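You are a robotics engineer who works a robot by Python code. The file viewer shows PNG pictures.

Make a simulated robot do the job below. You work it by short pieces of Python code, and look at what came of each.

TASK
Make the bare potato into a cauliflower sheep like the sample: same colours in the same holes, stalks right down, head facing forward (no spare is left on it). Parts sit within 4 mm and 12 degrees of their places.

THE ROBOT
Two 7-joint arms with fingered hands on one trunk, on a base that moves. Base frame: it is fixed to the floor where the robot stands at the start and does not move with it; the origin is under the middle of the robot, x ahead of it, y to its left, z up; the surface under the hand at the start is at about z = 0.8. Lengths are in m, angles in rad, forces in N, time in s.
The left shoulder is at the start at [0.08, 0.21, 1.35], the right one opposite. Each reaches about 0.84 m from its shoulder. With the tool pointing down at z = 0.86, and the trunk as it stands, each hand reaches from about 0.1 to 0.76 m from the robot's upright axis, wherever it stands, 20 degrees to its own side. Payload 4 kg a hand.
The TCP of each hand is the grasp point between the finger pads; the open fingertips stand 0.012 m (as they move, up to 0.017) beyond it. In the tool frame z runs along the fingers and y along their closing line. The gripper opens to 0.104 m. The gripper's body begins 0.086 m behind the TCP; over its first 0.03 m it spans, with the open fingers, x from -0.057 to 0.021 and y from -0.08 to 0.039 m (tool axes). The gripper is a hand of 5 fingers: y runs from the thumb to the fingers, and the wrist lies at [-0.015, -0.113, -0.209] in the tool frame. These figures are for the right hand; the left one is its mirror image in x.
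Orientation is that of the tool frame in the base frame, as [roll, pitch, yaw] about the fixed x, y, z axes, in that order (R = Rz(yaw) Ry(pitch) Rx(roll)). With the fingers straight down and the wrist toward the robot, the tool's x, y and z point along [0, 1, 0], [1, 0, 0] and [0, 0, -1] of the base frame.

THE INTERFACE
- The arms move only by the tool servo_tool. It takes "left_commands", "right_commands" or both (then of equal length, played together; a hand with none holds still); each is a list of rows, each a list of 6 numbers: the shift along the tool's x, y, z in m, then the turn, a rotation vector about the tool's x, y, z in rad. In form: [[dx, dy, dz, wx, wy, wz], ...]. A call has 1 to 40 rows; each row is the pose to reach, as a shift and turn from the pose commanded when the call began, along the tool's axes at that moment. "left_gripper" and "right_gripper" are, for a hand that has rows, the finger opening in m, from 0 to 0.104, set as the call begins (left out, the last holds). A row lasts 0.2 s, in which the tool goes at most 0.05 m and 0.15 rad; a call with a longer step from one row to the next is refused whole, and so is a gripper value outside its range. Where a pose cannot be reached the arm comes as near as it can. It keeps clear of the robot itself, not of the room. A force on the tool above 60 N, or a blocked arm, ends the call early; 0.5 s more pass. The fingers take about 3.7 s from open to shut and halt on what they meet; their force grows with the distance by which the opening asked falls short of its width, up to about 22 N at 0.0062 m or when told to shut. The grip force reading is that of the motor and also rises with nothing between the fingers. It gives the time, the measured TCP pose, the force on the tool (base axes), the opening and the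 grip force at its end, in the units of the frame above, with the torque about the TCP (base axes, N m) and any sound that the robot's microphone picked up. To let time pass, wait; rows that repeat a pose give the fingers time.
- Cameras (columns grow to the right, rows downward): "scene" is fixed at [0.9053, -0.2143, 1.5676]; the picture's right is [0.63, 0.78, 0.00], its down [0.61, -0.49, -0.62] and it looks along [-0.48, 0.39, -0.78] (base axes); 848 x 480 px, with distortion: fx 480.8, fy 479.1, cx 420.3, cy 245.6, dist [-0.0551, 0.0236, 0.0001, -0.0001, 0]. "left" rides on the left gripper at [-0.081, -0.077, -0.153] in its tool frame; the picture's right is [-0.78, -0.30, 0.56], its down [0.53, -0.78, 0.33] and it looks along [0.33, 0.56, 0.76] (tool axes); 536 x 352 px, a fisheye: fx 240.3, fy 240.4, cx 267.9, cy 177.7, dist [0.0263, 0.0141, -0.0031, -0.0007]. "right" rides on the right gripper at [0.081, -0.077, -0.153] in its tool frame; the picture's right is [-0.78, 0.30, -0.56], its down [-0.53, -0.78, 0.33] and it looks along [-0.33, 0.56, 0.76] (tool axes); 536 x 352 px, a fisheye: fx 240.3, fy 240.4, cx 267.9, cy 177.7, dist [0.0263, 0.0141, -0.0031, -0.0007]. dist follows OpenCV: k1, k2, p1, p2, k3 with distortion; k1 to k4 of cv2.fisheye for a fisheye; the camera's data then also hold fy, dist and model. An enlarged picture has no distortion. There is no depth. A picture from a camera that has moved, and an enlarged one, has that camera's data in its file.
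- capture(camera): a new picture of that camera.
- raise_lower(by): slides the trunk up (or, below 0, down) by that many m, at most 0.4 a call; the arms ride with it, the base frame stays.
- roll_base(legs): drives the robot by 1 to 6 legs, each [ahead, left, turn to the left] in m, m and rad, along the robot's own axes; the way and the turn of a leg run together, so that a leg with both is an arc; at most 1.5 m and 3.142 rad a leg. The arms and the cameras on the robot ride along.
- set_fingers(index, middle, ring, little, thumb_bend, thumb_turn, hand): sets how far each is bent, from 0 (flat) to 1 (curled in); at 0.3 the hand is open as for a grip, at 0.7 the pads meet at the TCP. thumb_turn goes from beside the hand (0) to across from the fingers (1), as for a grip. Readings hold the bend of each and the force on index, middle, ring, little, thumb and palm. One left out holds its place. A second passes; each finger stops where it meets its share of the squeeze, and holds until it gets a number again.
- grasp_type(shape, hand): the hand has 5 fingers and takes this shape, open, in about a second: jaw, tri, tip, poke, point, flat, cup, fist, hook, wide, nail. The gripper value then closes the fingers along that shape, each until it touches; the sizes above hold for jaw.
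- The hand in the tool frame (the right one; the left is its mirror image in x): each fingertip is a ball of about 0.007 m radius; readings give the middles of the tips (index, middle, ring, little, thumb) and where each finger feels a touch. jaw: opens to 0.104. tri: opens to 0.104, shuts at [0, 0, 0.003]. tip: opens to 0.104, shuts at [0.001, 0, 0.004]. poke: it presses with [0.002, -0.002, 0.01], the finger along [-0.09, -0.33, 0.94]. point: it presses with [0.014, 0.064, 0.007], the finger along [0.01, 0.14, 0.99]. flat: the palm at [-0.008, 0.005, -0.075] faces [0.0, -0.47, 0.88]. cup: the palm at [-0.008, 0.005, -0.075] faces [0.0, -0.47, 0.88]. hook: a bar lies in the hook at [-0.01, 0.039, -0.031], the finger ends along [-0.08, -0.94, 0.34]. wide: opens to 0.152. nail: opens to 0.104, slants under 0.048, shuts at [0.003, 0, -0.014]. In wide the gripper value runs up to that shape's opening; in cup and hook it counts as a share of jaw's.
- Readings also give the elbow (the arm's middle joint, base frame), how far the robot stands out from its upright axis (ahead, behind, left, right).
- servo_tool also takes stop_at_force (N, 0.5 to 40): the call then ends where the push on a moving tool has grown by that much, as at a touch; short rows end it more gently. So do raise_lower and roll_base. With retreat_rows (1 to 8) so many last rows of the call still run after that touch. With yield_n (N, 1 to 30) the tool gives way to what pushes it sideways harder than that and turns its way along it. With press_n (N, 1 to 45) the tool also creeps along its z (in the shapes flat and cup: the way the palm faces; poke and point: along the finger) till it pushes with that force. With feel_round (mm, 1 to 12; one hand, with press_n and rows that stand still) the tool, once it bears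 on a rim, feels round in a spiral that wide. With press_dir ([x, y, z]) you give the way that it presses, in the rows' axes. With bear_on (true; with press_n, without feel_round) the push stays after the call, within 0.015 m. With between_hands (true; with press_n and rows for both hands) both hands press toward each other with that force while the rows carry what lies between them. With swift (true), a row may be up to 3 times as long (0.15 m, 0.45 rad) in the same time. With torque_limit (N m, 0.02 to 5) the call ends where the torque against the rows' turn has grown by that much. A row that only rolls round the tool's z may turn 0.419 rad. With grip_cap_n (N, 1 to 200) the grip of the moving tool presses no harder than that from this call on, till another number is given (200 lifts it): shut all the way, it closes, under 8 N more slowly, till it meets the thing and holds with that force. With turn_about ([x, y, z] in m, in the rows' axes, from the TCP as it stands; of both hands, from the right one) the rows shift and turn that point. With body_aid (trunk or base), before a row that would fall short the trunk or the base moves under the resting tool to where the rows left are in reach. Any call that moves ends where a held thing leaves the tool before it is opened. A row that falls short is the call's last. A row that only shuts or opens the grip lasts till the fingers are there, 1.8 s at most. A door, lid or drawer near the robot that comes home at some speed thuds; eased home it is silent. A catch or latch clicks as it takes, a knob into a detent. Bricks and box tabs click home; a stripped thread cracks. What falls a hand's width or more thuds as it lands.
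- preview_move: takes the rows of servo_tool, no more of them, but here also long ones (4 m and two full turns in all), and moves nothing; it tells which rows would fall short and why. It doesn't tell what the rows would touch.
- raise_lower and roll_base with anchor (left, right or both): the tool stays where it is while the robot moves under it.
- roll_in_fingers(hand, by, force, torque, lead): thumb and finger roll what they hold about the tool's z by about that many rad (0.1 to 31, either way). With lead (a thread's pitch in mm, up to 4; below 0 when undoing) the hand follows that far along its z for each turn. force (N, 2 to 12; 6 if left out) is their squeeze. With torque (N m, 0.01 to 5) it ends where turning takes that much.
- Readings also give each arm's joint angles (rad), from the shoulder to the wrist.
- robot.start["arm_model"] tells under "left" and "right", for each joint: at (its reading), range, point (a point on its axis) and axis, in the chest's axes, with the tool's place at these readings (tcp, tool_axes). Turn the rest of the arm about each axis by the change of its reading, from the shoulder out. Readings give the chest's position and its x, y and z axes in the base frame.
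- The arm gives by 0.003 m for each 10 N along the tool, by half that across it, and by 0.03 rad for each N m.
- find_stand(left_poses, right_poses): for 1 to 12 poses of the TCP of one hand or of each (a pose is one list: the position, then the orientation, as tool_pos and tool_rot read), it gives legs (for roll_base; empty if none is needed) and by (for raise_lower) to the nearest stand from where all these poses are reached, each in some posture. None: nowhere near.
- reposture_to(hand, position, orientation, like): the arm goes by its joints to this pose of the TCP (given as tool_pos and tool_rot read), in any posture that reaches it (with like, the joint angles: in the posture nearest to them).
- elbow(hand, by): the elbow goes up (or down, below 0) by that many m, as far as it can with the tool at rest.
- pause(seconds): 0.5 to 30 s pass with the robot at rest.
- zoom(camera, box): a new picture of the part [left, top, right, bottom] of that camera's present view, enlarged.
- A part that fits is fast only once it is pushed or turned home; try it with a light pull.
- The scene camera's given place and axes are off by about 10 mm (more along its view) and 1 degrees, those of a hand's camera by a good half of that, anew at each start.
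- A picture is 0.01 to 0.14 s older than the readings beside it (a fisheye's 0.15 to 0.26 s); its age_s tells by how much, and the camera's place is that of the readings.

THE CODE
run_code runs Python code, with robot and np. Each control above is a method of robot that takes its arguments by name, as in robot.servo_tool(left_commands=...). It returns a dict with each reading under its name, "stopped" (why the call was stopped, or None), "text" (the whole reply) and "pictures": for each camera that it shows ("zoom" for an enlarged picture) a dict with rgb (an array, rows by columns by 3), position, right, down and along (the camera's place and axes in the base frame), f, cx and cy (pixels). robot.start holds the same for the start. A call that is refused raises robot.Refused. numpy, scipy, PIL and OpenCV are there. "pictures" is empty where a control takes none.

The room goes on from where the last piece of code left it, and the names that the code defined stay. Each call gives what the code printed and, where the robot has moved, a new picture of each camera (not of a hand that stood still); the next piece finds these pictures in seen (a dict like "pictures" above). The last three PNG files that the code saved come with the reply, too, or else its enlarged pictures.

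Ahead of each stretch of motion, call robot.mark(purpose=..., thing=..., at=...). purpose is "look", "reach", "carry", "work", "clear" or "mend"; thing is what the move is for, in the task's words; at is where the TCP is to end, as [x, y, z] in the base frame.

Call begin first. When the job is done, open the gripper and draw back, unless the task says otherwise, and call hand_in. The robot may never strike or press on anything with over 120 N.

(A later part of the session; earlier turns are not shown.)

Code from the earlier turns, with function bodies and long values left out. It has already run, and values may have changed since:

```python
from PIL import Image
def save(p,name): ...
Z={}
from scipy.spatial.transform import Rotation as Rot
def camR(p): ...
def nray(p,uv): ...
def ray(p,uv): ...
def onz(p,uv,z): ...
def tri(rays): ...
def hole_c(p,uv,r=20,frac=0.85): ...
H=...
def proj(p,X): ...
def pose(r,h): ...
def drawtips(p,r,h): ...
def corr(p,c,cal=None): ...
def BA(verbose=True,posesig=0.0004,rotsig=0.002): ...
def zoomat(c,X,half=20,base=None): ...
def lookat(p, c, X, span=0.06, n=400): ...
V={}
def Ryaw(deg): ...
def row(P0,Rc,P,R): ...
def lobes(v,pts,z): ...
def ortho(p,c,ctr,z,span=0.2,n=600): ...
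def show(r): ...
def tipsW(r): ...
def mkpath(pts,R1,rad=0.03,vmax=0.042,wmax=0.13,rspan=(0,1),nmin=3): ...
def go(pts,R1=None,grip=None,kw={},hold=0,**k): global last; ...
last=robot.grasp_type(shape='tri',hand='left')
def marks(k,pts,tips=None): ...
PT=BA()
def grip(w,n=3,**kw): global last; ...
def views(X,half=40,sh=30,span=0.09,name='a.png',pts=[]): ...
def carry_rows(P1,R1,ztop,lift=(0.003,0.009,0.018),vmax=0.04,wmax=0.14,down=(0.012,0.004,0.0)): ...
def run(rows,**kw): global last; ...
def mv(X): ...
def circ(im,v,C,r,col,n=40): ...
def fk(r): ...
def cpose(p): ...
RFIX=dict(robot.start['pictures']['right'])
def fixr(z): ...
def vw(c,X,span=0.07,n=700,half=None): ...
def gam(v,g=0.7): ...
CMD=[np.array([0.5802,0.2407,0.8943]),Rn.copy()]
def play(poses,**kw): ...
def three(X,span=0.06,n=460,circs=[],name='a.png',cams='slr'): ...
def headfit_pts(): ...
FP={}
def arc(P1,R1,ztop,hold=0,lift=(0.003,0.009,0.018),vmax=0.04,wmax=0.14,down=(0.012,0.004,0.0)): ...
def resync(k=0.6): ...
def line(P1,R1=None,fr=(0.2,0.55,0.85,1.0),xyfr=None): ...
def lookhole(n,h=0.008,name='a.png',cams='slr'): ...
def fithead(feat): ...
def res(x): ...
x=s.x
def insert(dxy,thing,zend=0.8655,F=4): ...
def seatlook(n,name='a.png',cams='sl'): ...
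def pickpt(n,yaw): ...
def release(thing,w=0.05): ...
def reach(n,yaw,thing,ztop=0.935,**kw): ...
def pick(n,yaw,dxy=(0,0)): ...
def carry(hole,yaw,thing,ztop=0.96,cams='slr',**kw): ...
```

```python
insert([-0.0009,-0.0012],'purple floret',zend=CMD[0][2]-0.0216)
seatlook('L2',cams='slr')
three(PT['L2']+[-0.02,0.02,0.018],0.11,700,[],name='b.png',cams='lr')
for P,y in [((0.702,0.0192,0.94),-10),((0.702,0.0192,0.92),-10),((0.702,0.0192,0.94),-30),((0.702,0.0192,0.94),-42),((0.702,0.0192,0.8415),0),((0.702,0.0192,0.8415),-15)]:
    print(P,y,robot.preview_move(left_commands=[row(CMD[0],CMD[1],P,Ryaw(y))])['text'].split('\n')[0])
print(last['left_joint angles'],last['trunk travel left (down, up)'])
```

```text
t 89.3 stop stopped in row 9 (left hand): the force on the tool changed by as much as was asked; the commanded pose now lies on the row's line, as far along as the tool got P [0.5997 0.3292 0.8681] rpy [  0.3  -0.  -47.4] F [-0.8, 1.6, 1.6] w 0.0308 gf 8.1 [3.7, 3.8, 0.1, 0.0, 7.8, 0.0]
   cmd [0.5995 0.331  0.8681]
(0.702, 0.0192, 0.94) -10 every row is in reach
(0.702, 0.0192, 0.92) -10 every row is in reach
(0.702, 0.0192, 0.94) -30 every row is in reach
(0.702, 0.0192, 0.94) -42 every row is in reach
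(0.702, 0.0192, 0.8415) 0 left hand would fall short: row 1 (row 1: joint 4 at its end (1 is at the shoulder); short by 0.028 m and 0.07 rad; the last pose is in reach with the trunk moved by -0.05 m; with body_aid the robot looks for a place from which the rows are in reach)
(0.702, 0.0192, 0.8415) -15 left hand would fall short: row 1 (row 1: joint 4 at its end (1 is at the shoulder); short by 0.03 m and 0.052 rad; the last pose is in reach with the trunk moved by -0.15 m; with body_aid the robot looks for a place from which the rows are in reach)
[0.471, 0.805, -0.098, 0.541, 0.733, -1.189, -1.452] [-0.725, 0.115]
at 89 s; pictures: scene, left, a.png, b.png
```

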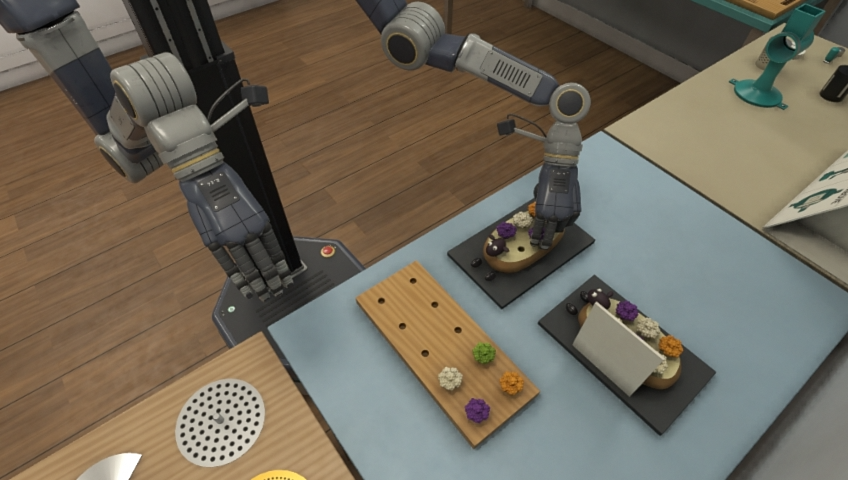

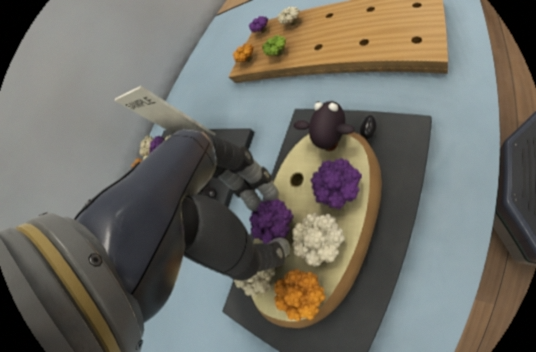

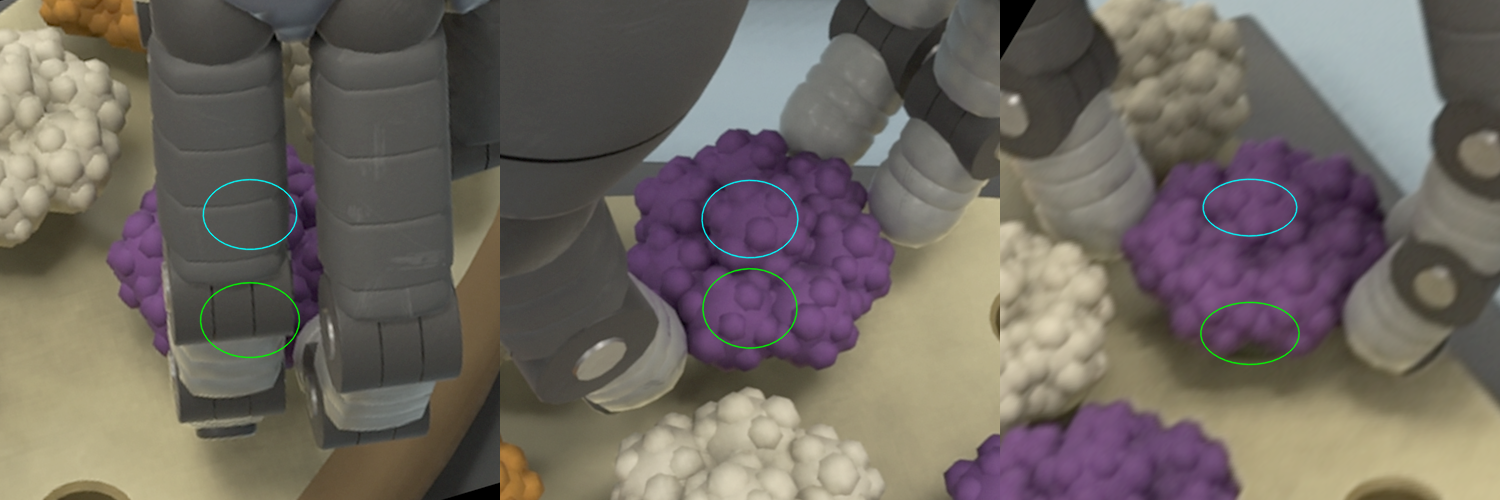

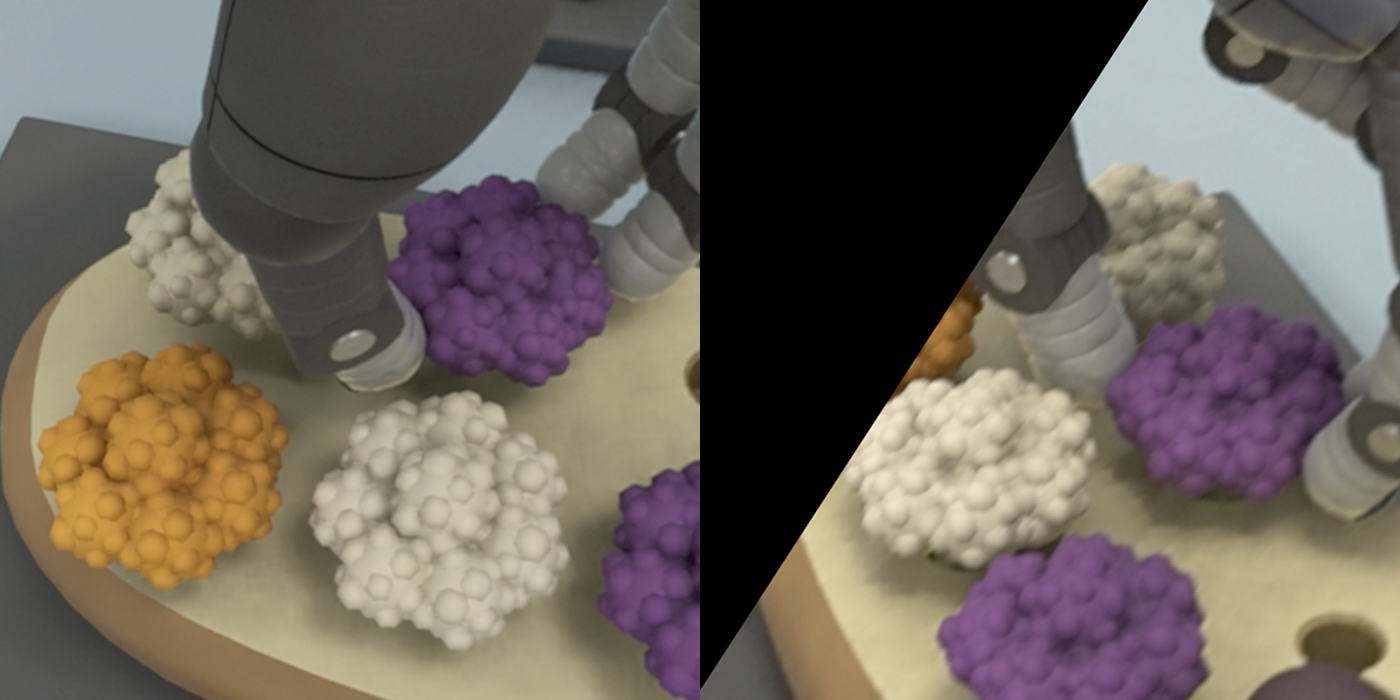

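```python
release('purple floret',0.044)
p=pickpt('W3',-25); robot.mark(purpose='reach',thing='white floret',at=[float(p[0]),float(p[1]),0.8415])
ps=arc(np.r_[p,0.97],Ryaw(-25),0.97,lift=(0.004,0.012,0.024),down=(0.0,))
print(robot.preview_move(left_commands=[row(CMD[0],CMD[1],P,R) for P,R in ps])['text'].split('\n')[0])
play(ps)
assert not last['stopped']
last=robot.raise_lower(by=-0.10); show(last); CMD[0]=CMD[0]-[0,0,0.1]; resync()
print(last['right_tool_pos'],last['right_force'],last['left_joint angles'])
n='W3';three(np.r_[FP[n][:2],0.85],0.1,500,[(np.r_[FP[n][:2],0.838],0.018,(0,255,0))]+[(X,0.007,(255,0,0)) for X in tipsW(last)[[0,1,4]]],cams='sl')
seatlook('L2','b.png','s')
```

```text
t 90.8 stop None P [0.5996 0.3313 0.8675] rpy [  0.3  -0.  -47.4] F [0.0, 0.0, -0.5] w 0.044 gf 0.0 [0.0, 0.0, 0.0, 0.0, 0.1, 0.1]
   cmd [0.5995 0.331  0.8681]
every row is in reach
t 94.9 stop None P [0.704  0.0197 0.9684] rpy [  0.3  -0.  -24.9] F [0.3, 0.4, 0.8] w 0.0441 gf 0.0 [0.1, 0.0, 0.1, 0.0, 0.1, 0.0]
   cmd [0.702  0.0191 0.97  ]
t 96.7 stop None P [0.7033 0.0196 0.8697] rpy [  0.3  -0.1 -24.9] F [0.7, 0.0, 0.1] w 0.0441 gf 0.0 [0.0, 0.0, 0.1, 0.1, 0.1, 0.1]
   resync [ 1.6  0.3 -0.1]
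[0.4677, -0.1283, 0.9495] [-0.7, -0.5, 0.1] [-0.176, 0.991, -0.232, 0.564, 0.288, -0.901, -0.171]
at 97 s; pictures: scene, right, left, a.png, b.png
```

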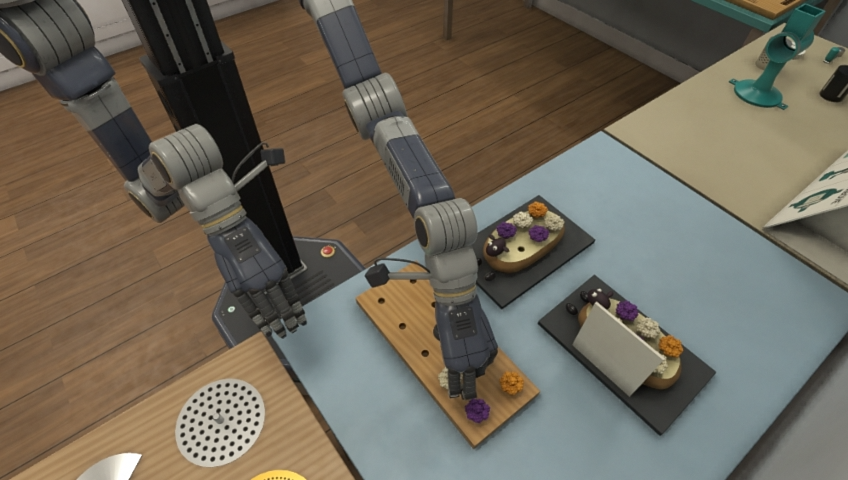

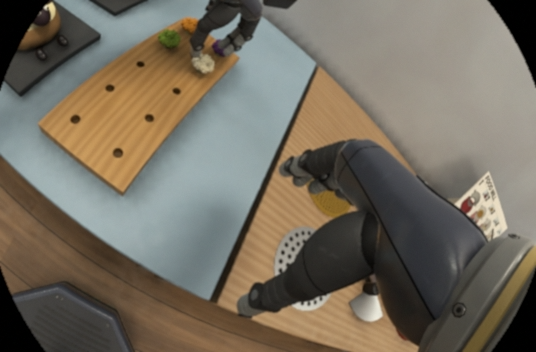

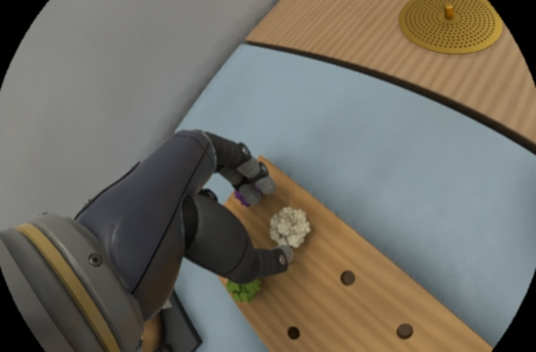

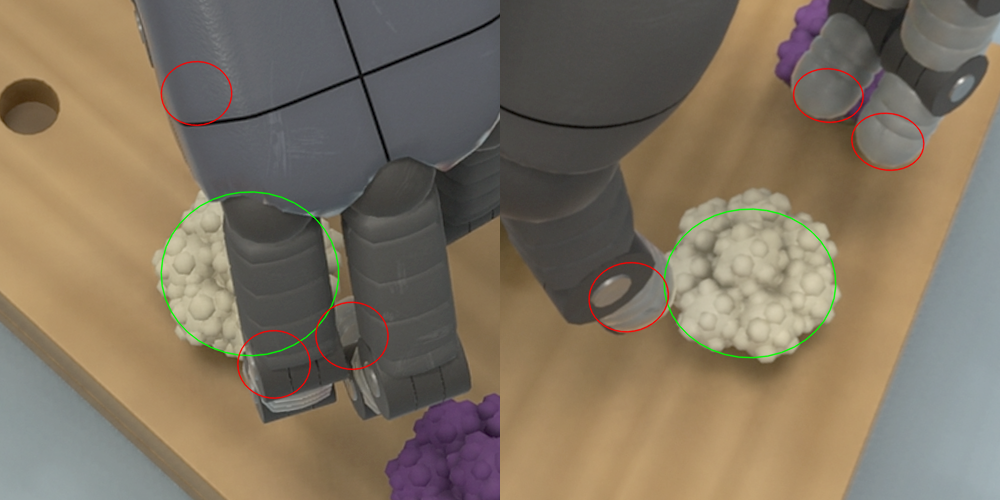

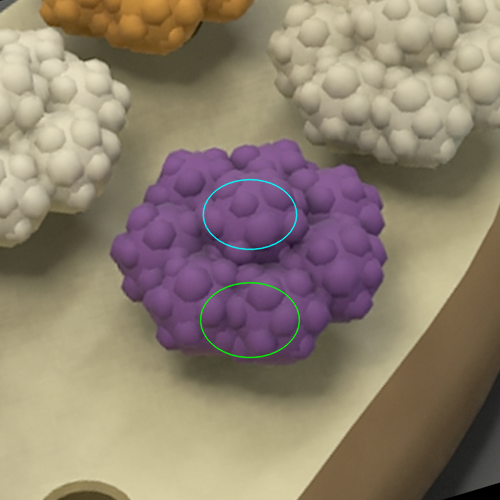

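```python
RFIX['position']=np.array(robot.start['pictures']['right']['position'])+[0,0,-0.1]
pick('W3',-25)
carry('L1',-47.4,'white floret',ztop=0.96)
```

```text
t 97.9 stop None P [0.7028 0.0198 0.8409] rpy [  0.3  -0.1 -24.9] F [0.2, 0.3, 1.0] w 0.0441 gf 0.0 [0.1, 0.9, 0.0, 0.0, 0.0, 0.0]
   cmd [0.702  0.0191 0.8415]
t 99.4 stop None P [0.7029 0.0198 0.8404] rpy [  0.3  -0.  -24.9] F [-0.2, 0.5, -0.2] w 0.0312 gf 6.4 [2.3, 2.3, 0.0, 0.0, 4.5, 0.0]
[[-0.0085, 0.024, 0.0044], [0.009, 0.0228, 0.0037], [0.0254, -0.0071, -0.062], [0.0363, -0.0068, -0.0681], [-0.0001, -0.0236, 0.0031]]
[[-0.0063, 0.0176, 0.0049], [0.0063, 0.0173, 0.0043], None, None, [0.0007, -0.0187, 0.0045]]
t 103.8 stop None P [0.5995 0.289  0.886 ] rpy [  0.2   0.3 -47. ] F [-1.2, -0.1, 0.0] w 0.0312 gf 8.6 [3.8, 4.3, 0.1, 0.1, 7.8, 0.1]
   cmd [0.5988 0.2893 0.887 ]
   resync [ 1.  -0.4 -1. ]
s [ 0.851  0.525 -0.   ] [ 0.406 -0.658 -0.634]
l [-0.024 -1.     0.   ] [-0.865  0.021 -0.502]
r [ 0.855 -0.518  0.   ] [-0.273 -0.451 -0.85 ]
at 104 s; pictures: scene, left, a.png, c.png, b.png
```

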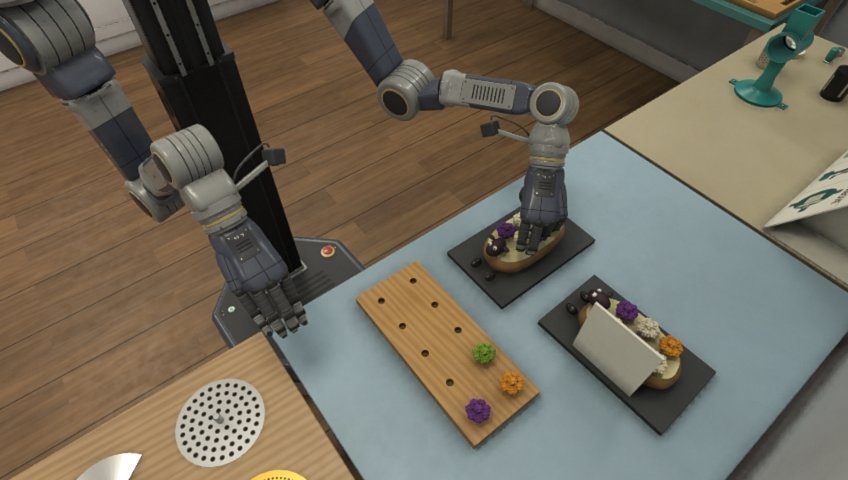

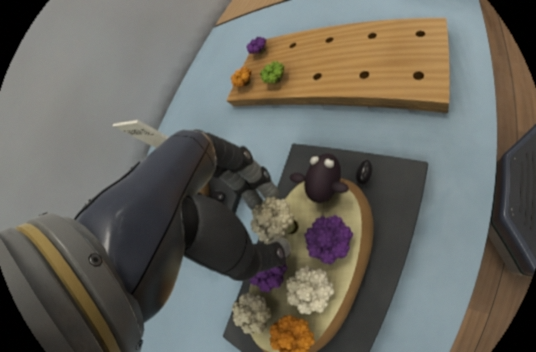

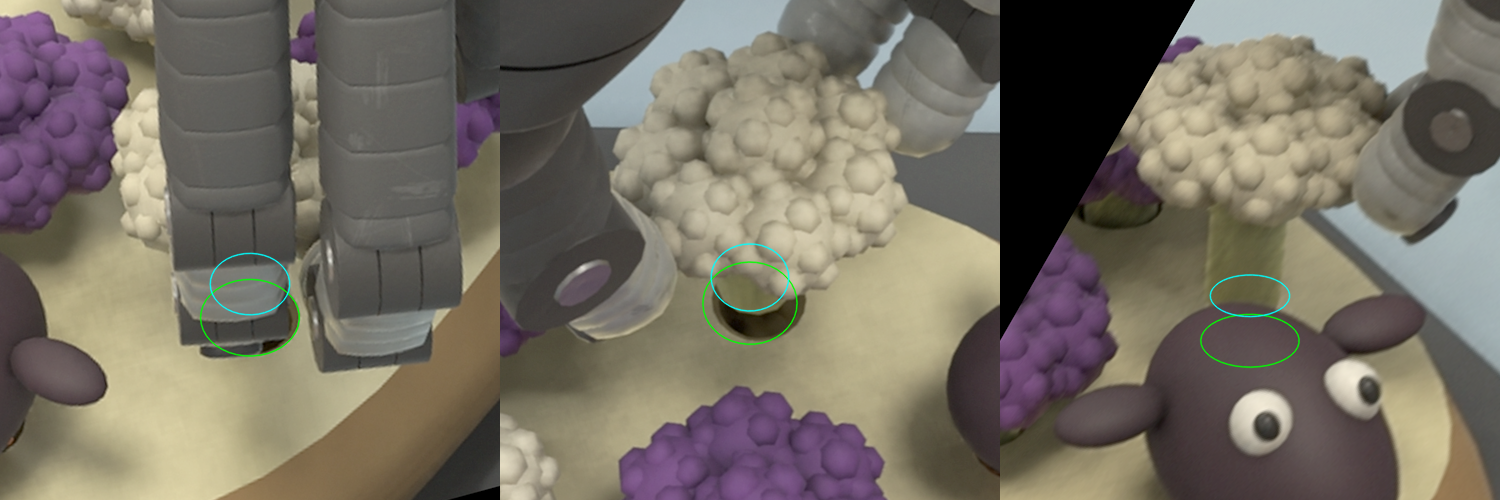

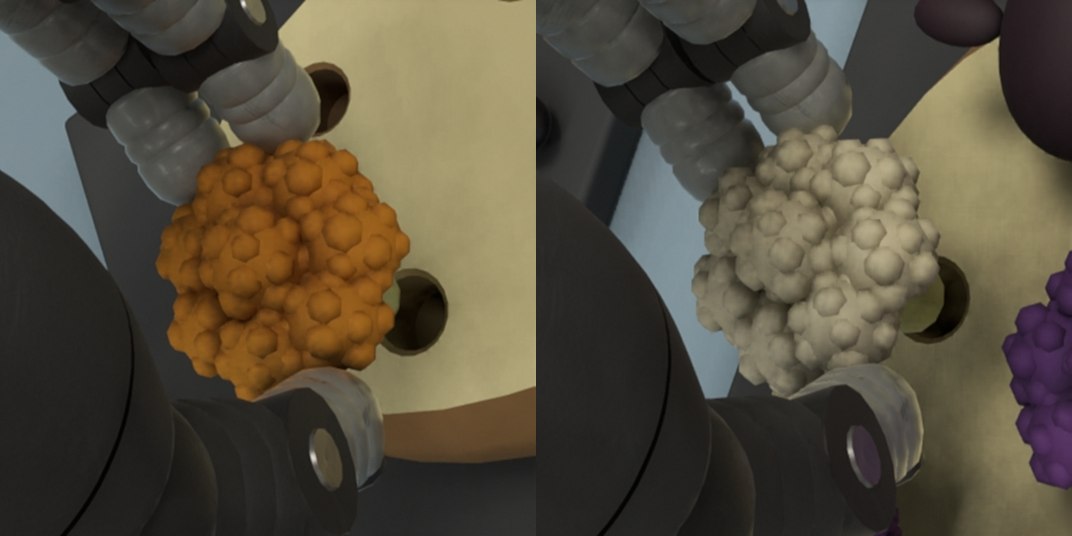

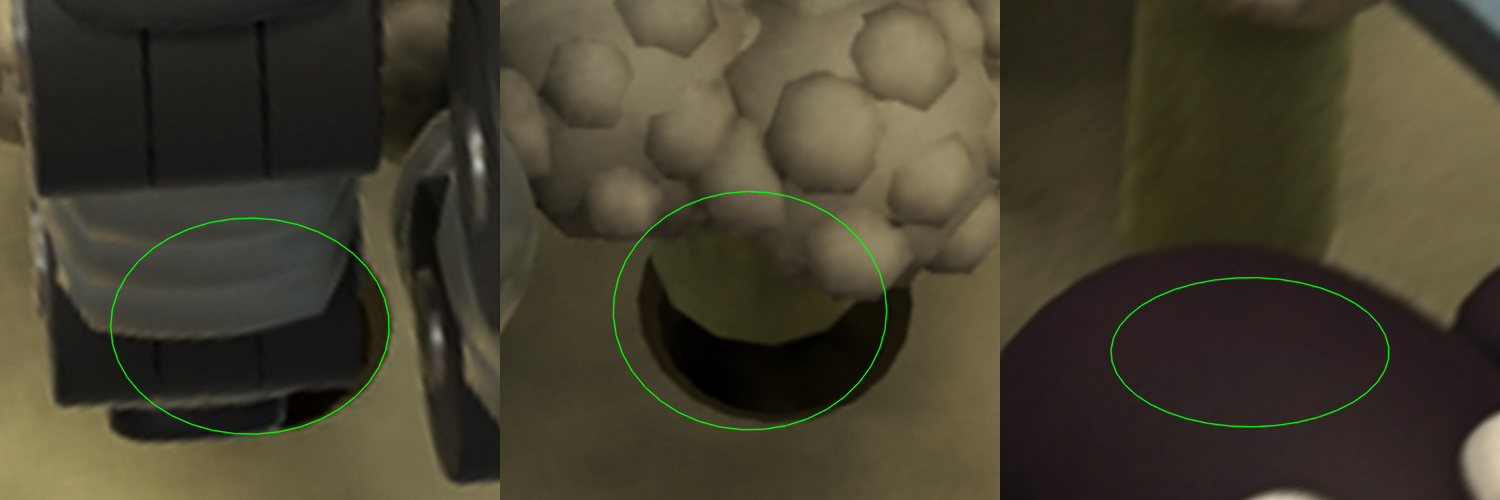

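```python
insert([0.0010,-0.0007],'white floret',zend=CMD[0][2]-0.0212)
seatlook('L1',cams='slr')
three(PT['L1']+[-0.015,0.0,0.018],0.12,700,[],name='b.png',cams='l')
```

```text
t 106.0 stop None P [0.6005 0.2892 0.8655] rpy [  0.3  -0.3 -47. ] F [-0.3, -0.1, 1.9] w 0.0316 gf 8.5 [3.3, 3.9, 0.1, 0.0, 8.4, 0.0]
   cmd [0.6001 0.2885 0.8655]
at 106 s; pictures: scene, left, a.png, b.png
```

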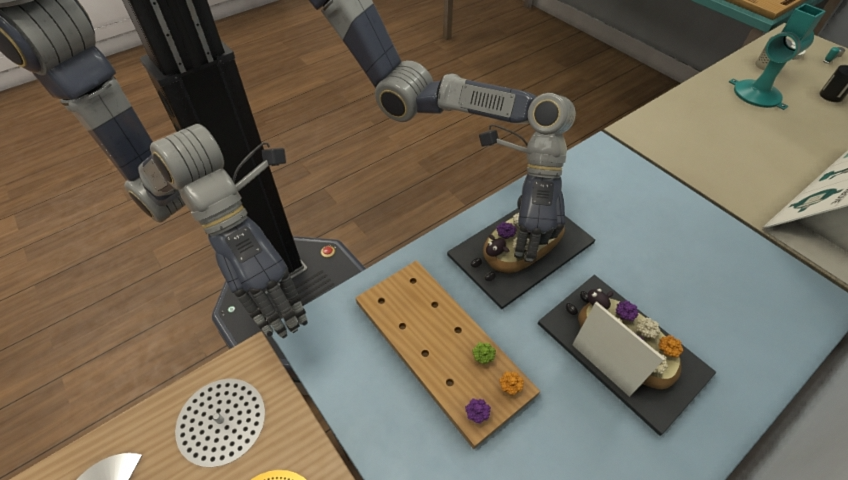

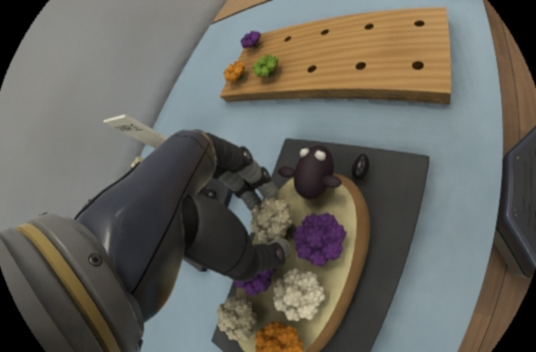

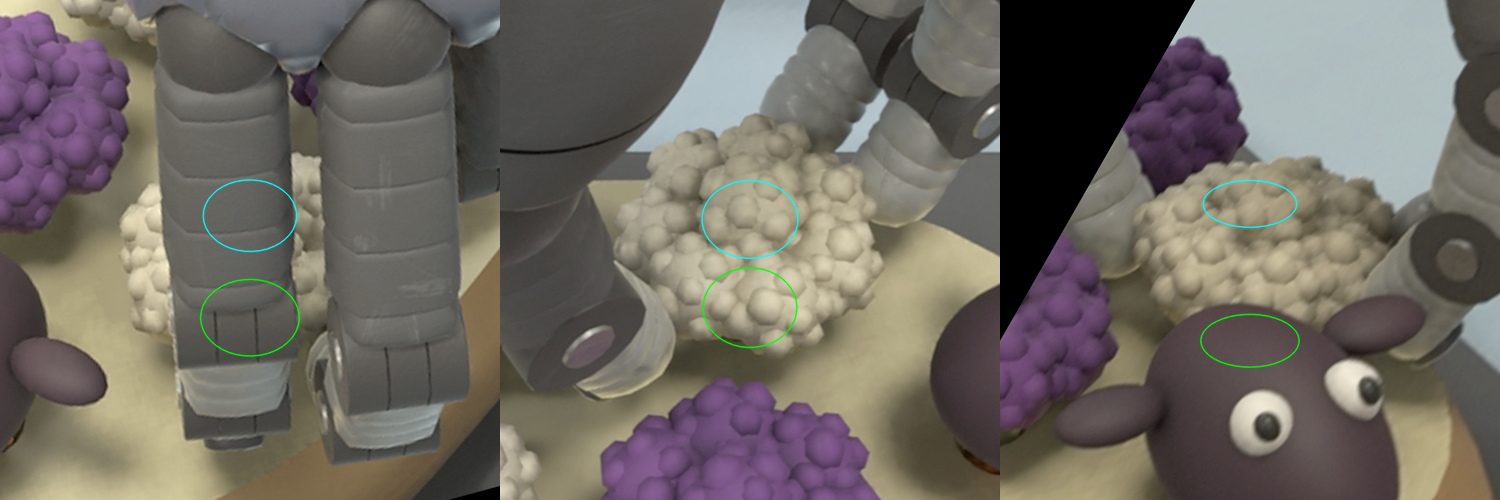

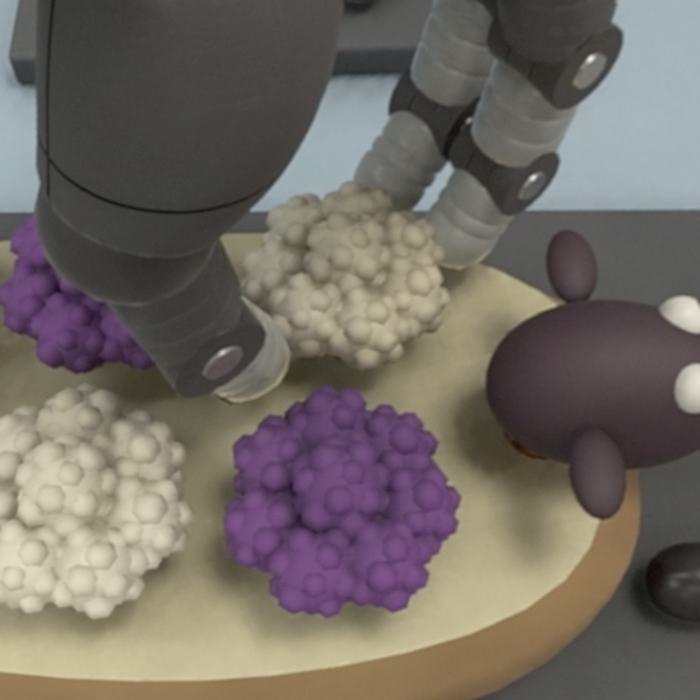

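```python
robot.mark(purpose='clear',thing='white floret',at=[0.55,0.39,0.99])
play([tuple(CMD)],left_gripper=0.044)
play(arc((0.55,0.39,0.99),Ryaw(-35),0.97,lift=(0.004,0.012,0.026),down=(0.0,)))
three(PT['H']+[0,-0.005,0.015],0.07,500,[(PT['H'],0.007,(0,255,0))]+[(X,0.0006,(0,255,255)) for X in headfit_pts()],name='a.png'); VHD=dict(V)
ctr=np.array([0.579,0.315,0.865])
three(ctr,0.21,750,[(PT[n]+[0,0,0.0225],0.0065,(0,255,255)) for n in H if n!='H'],name='b.png',cams='sl'); VF=dict(V)
z=robot.zoom(camera='scene',box=[345,250,545,450])['pictures']['zoom']
Image.fromarray(np.hstack([Z['s_board']['rgb'][:,190:680],z['rgb'][:,190:680]])).save('c.png')
```

```text
t 107.3 stop None P [0.5995 0.2897 0.8647] rpy [  0.3  -0.3 -47. ] F [0.1, 0.9, -0.2] w 0.0438 gf 0.1 [0.0, 0.0, 0.0, 0.1, 0.0, 0.1]
   cmd [0.6001 0.2885 0.8655]
t 109.7 stop None P [0.5492 0.391  0.9903] rpy [  0.3  -0.2 -34.9] F [0.4, 0.8, -0.4] w 0.0438 gf 0.0 [0.0, 0.1, 0.0, 0.0, 0.1, 0.0]
   cmd [0.55 0.39 0.99]
at 110 s; pictures: scene, left, a.png, b.png, c.png
```

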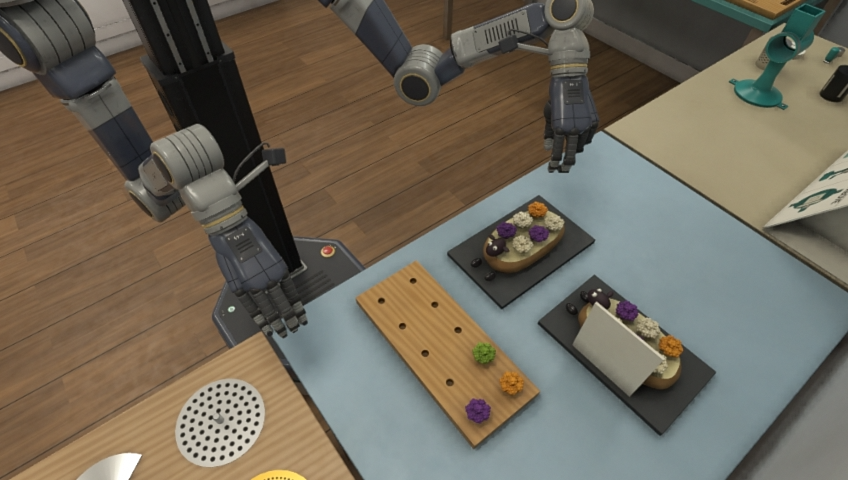

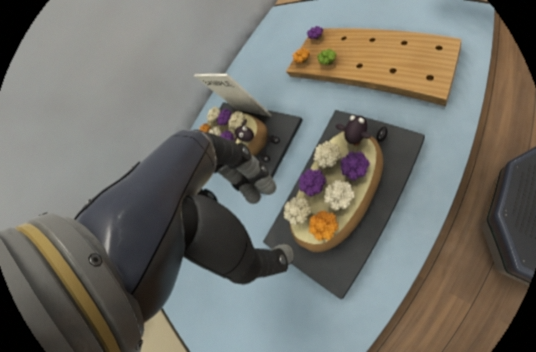

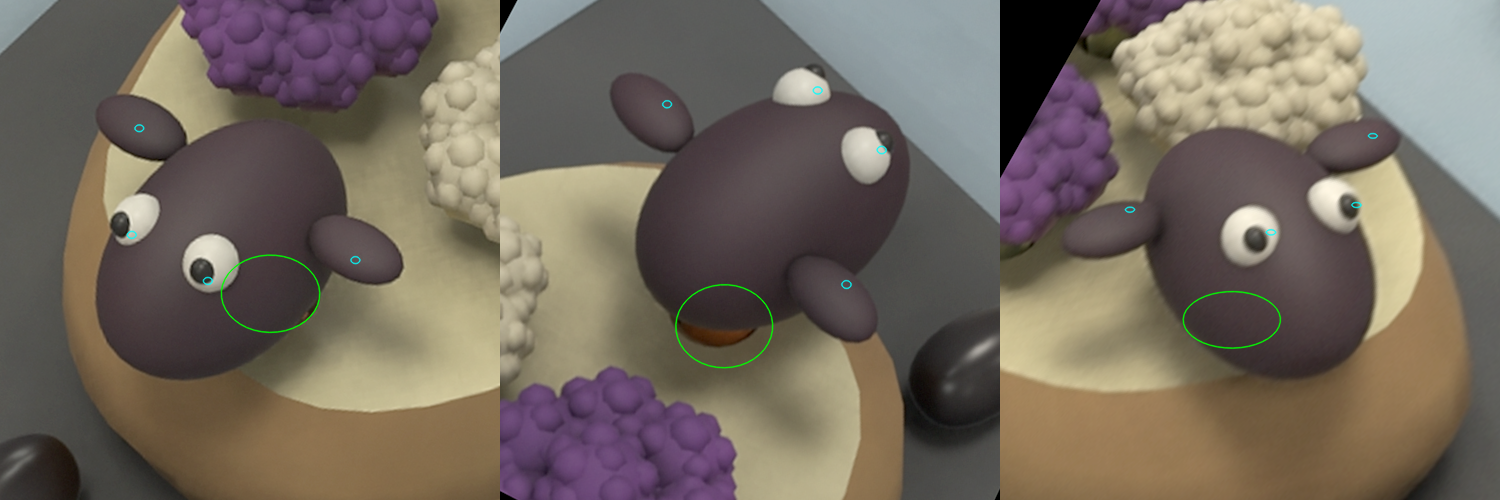

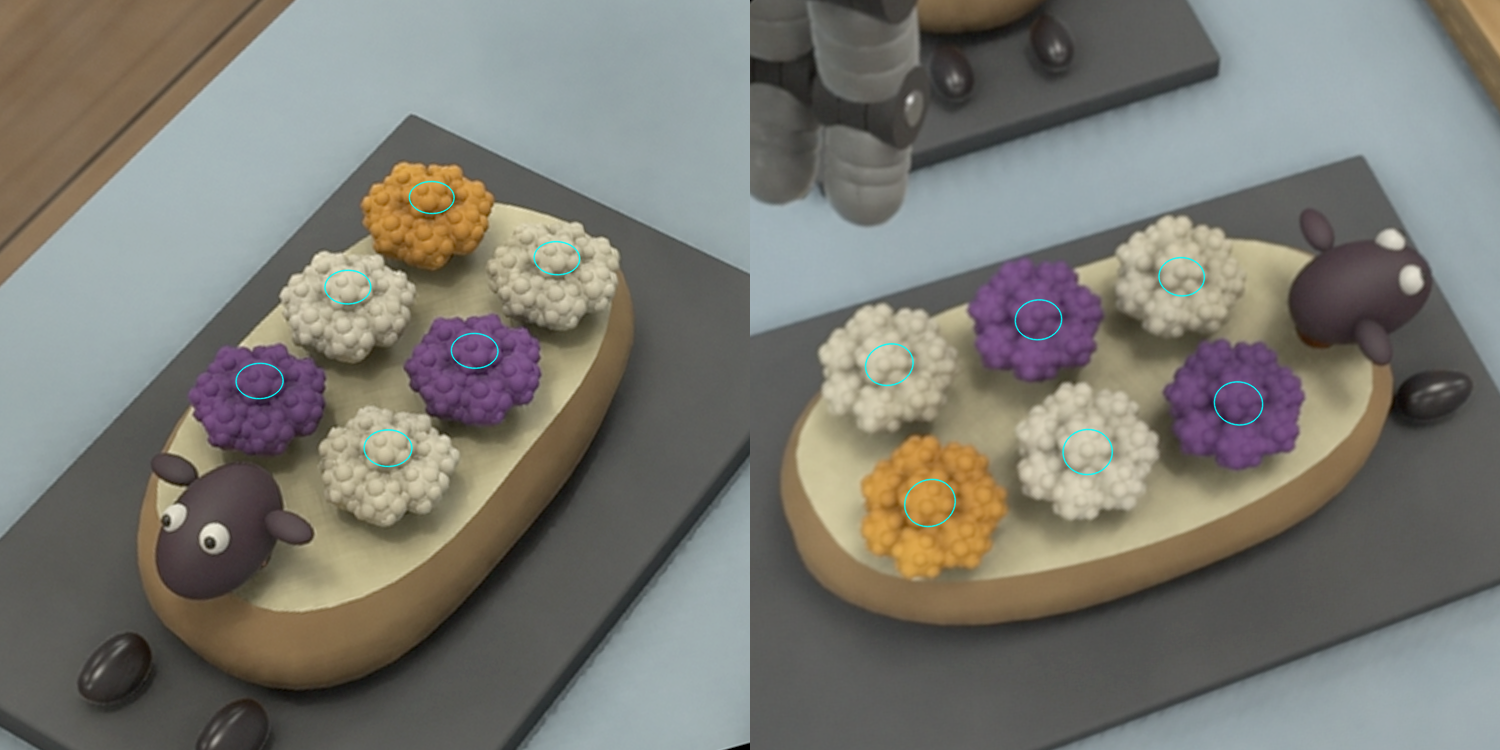

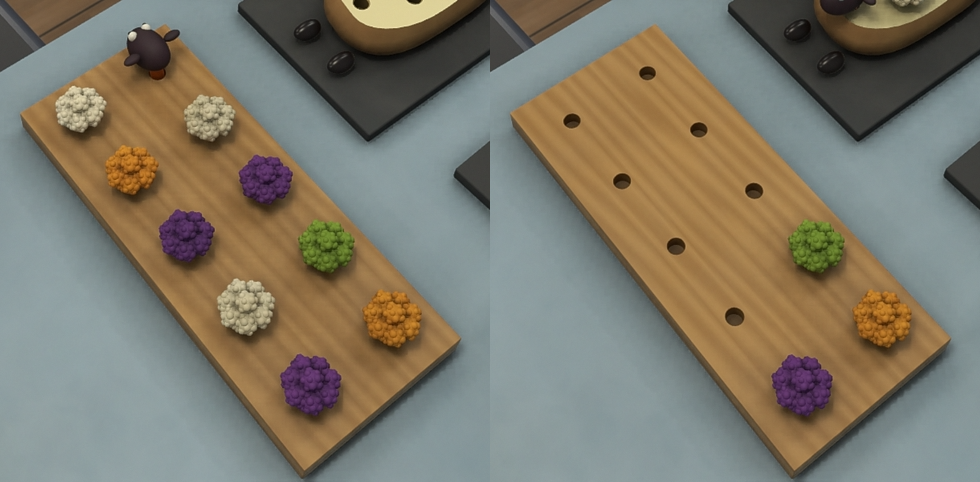

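```python
V.update(VHD)
fithead([('s',(211,264),'eyeL'),('s',(135,219),'eyeR'),('s',(356,250),'earL'),('s',(141,127),'earR'),('s',(221.5,250),'headc'),
 ('l',(152,112),'earL'),('l',(333,298),'earR'),('l',(366,155),'eyeR'),('l',(272,210),'headc'),
 ('r',(250,236),'eyeR'),('r',(334,205),'eyeL'),('r',(113,229),'earR'),('r',(354,145),'earL'),('r',(260,253),'headc')])
print('sample rot vs board head (in the potato frame):',(Rot.from_euler('z',90,degrees=True).apply(np.degrees(x[3:6]))-[0,0,1.6]).round(1))
```

```text
at surface mm [-0.3 -0.4 -2.9] rot [-5.9 -2.4  0.2] [ -7.9 -16.9] [-0.1  0.9 -0.2  2.   0.6  0.6  0.1  1.  -1.2  1.4 -0.2 -0.1 -0.8  0.5
 -0.2  0.9  1.8  0.1 -0.2 -1.   0.3 -1.  -0.5 -1.3 -0.6 -1.8 -1.6  0.
 -1.6 -3.4]
centre shift [-1.1  1.7 -1.9]
sample rot vs board head (in the potato frame): [-11.8   0.9   0.1]
at 110 s; pictures: none, as the robot has not moved
```

Request:
hand_in()

```text
Handed in.
```

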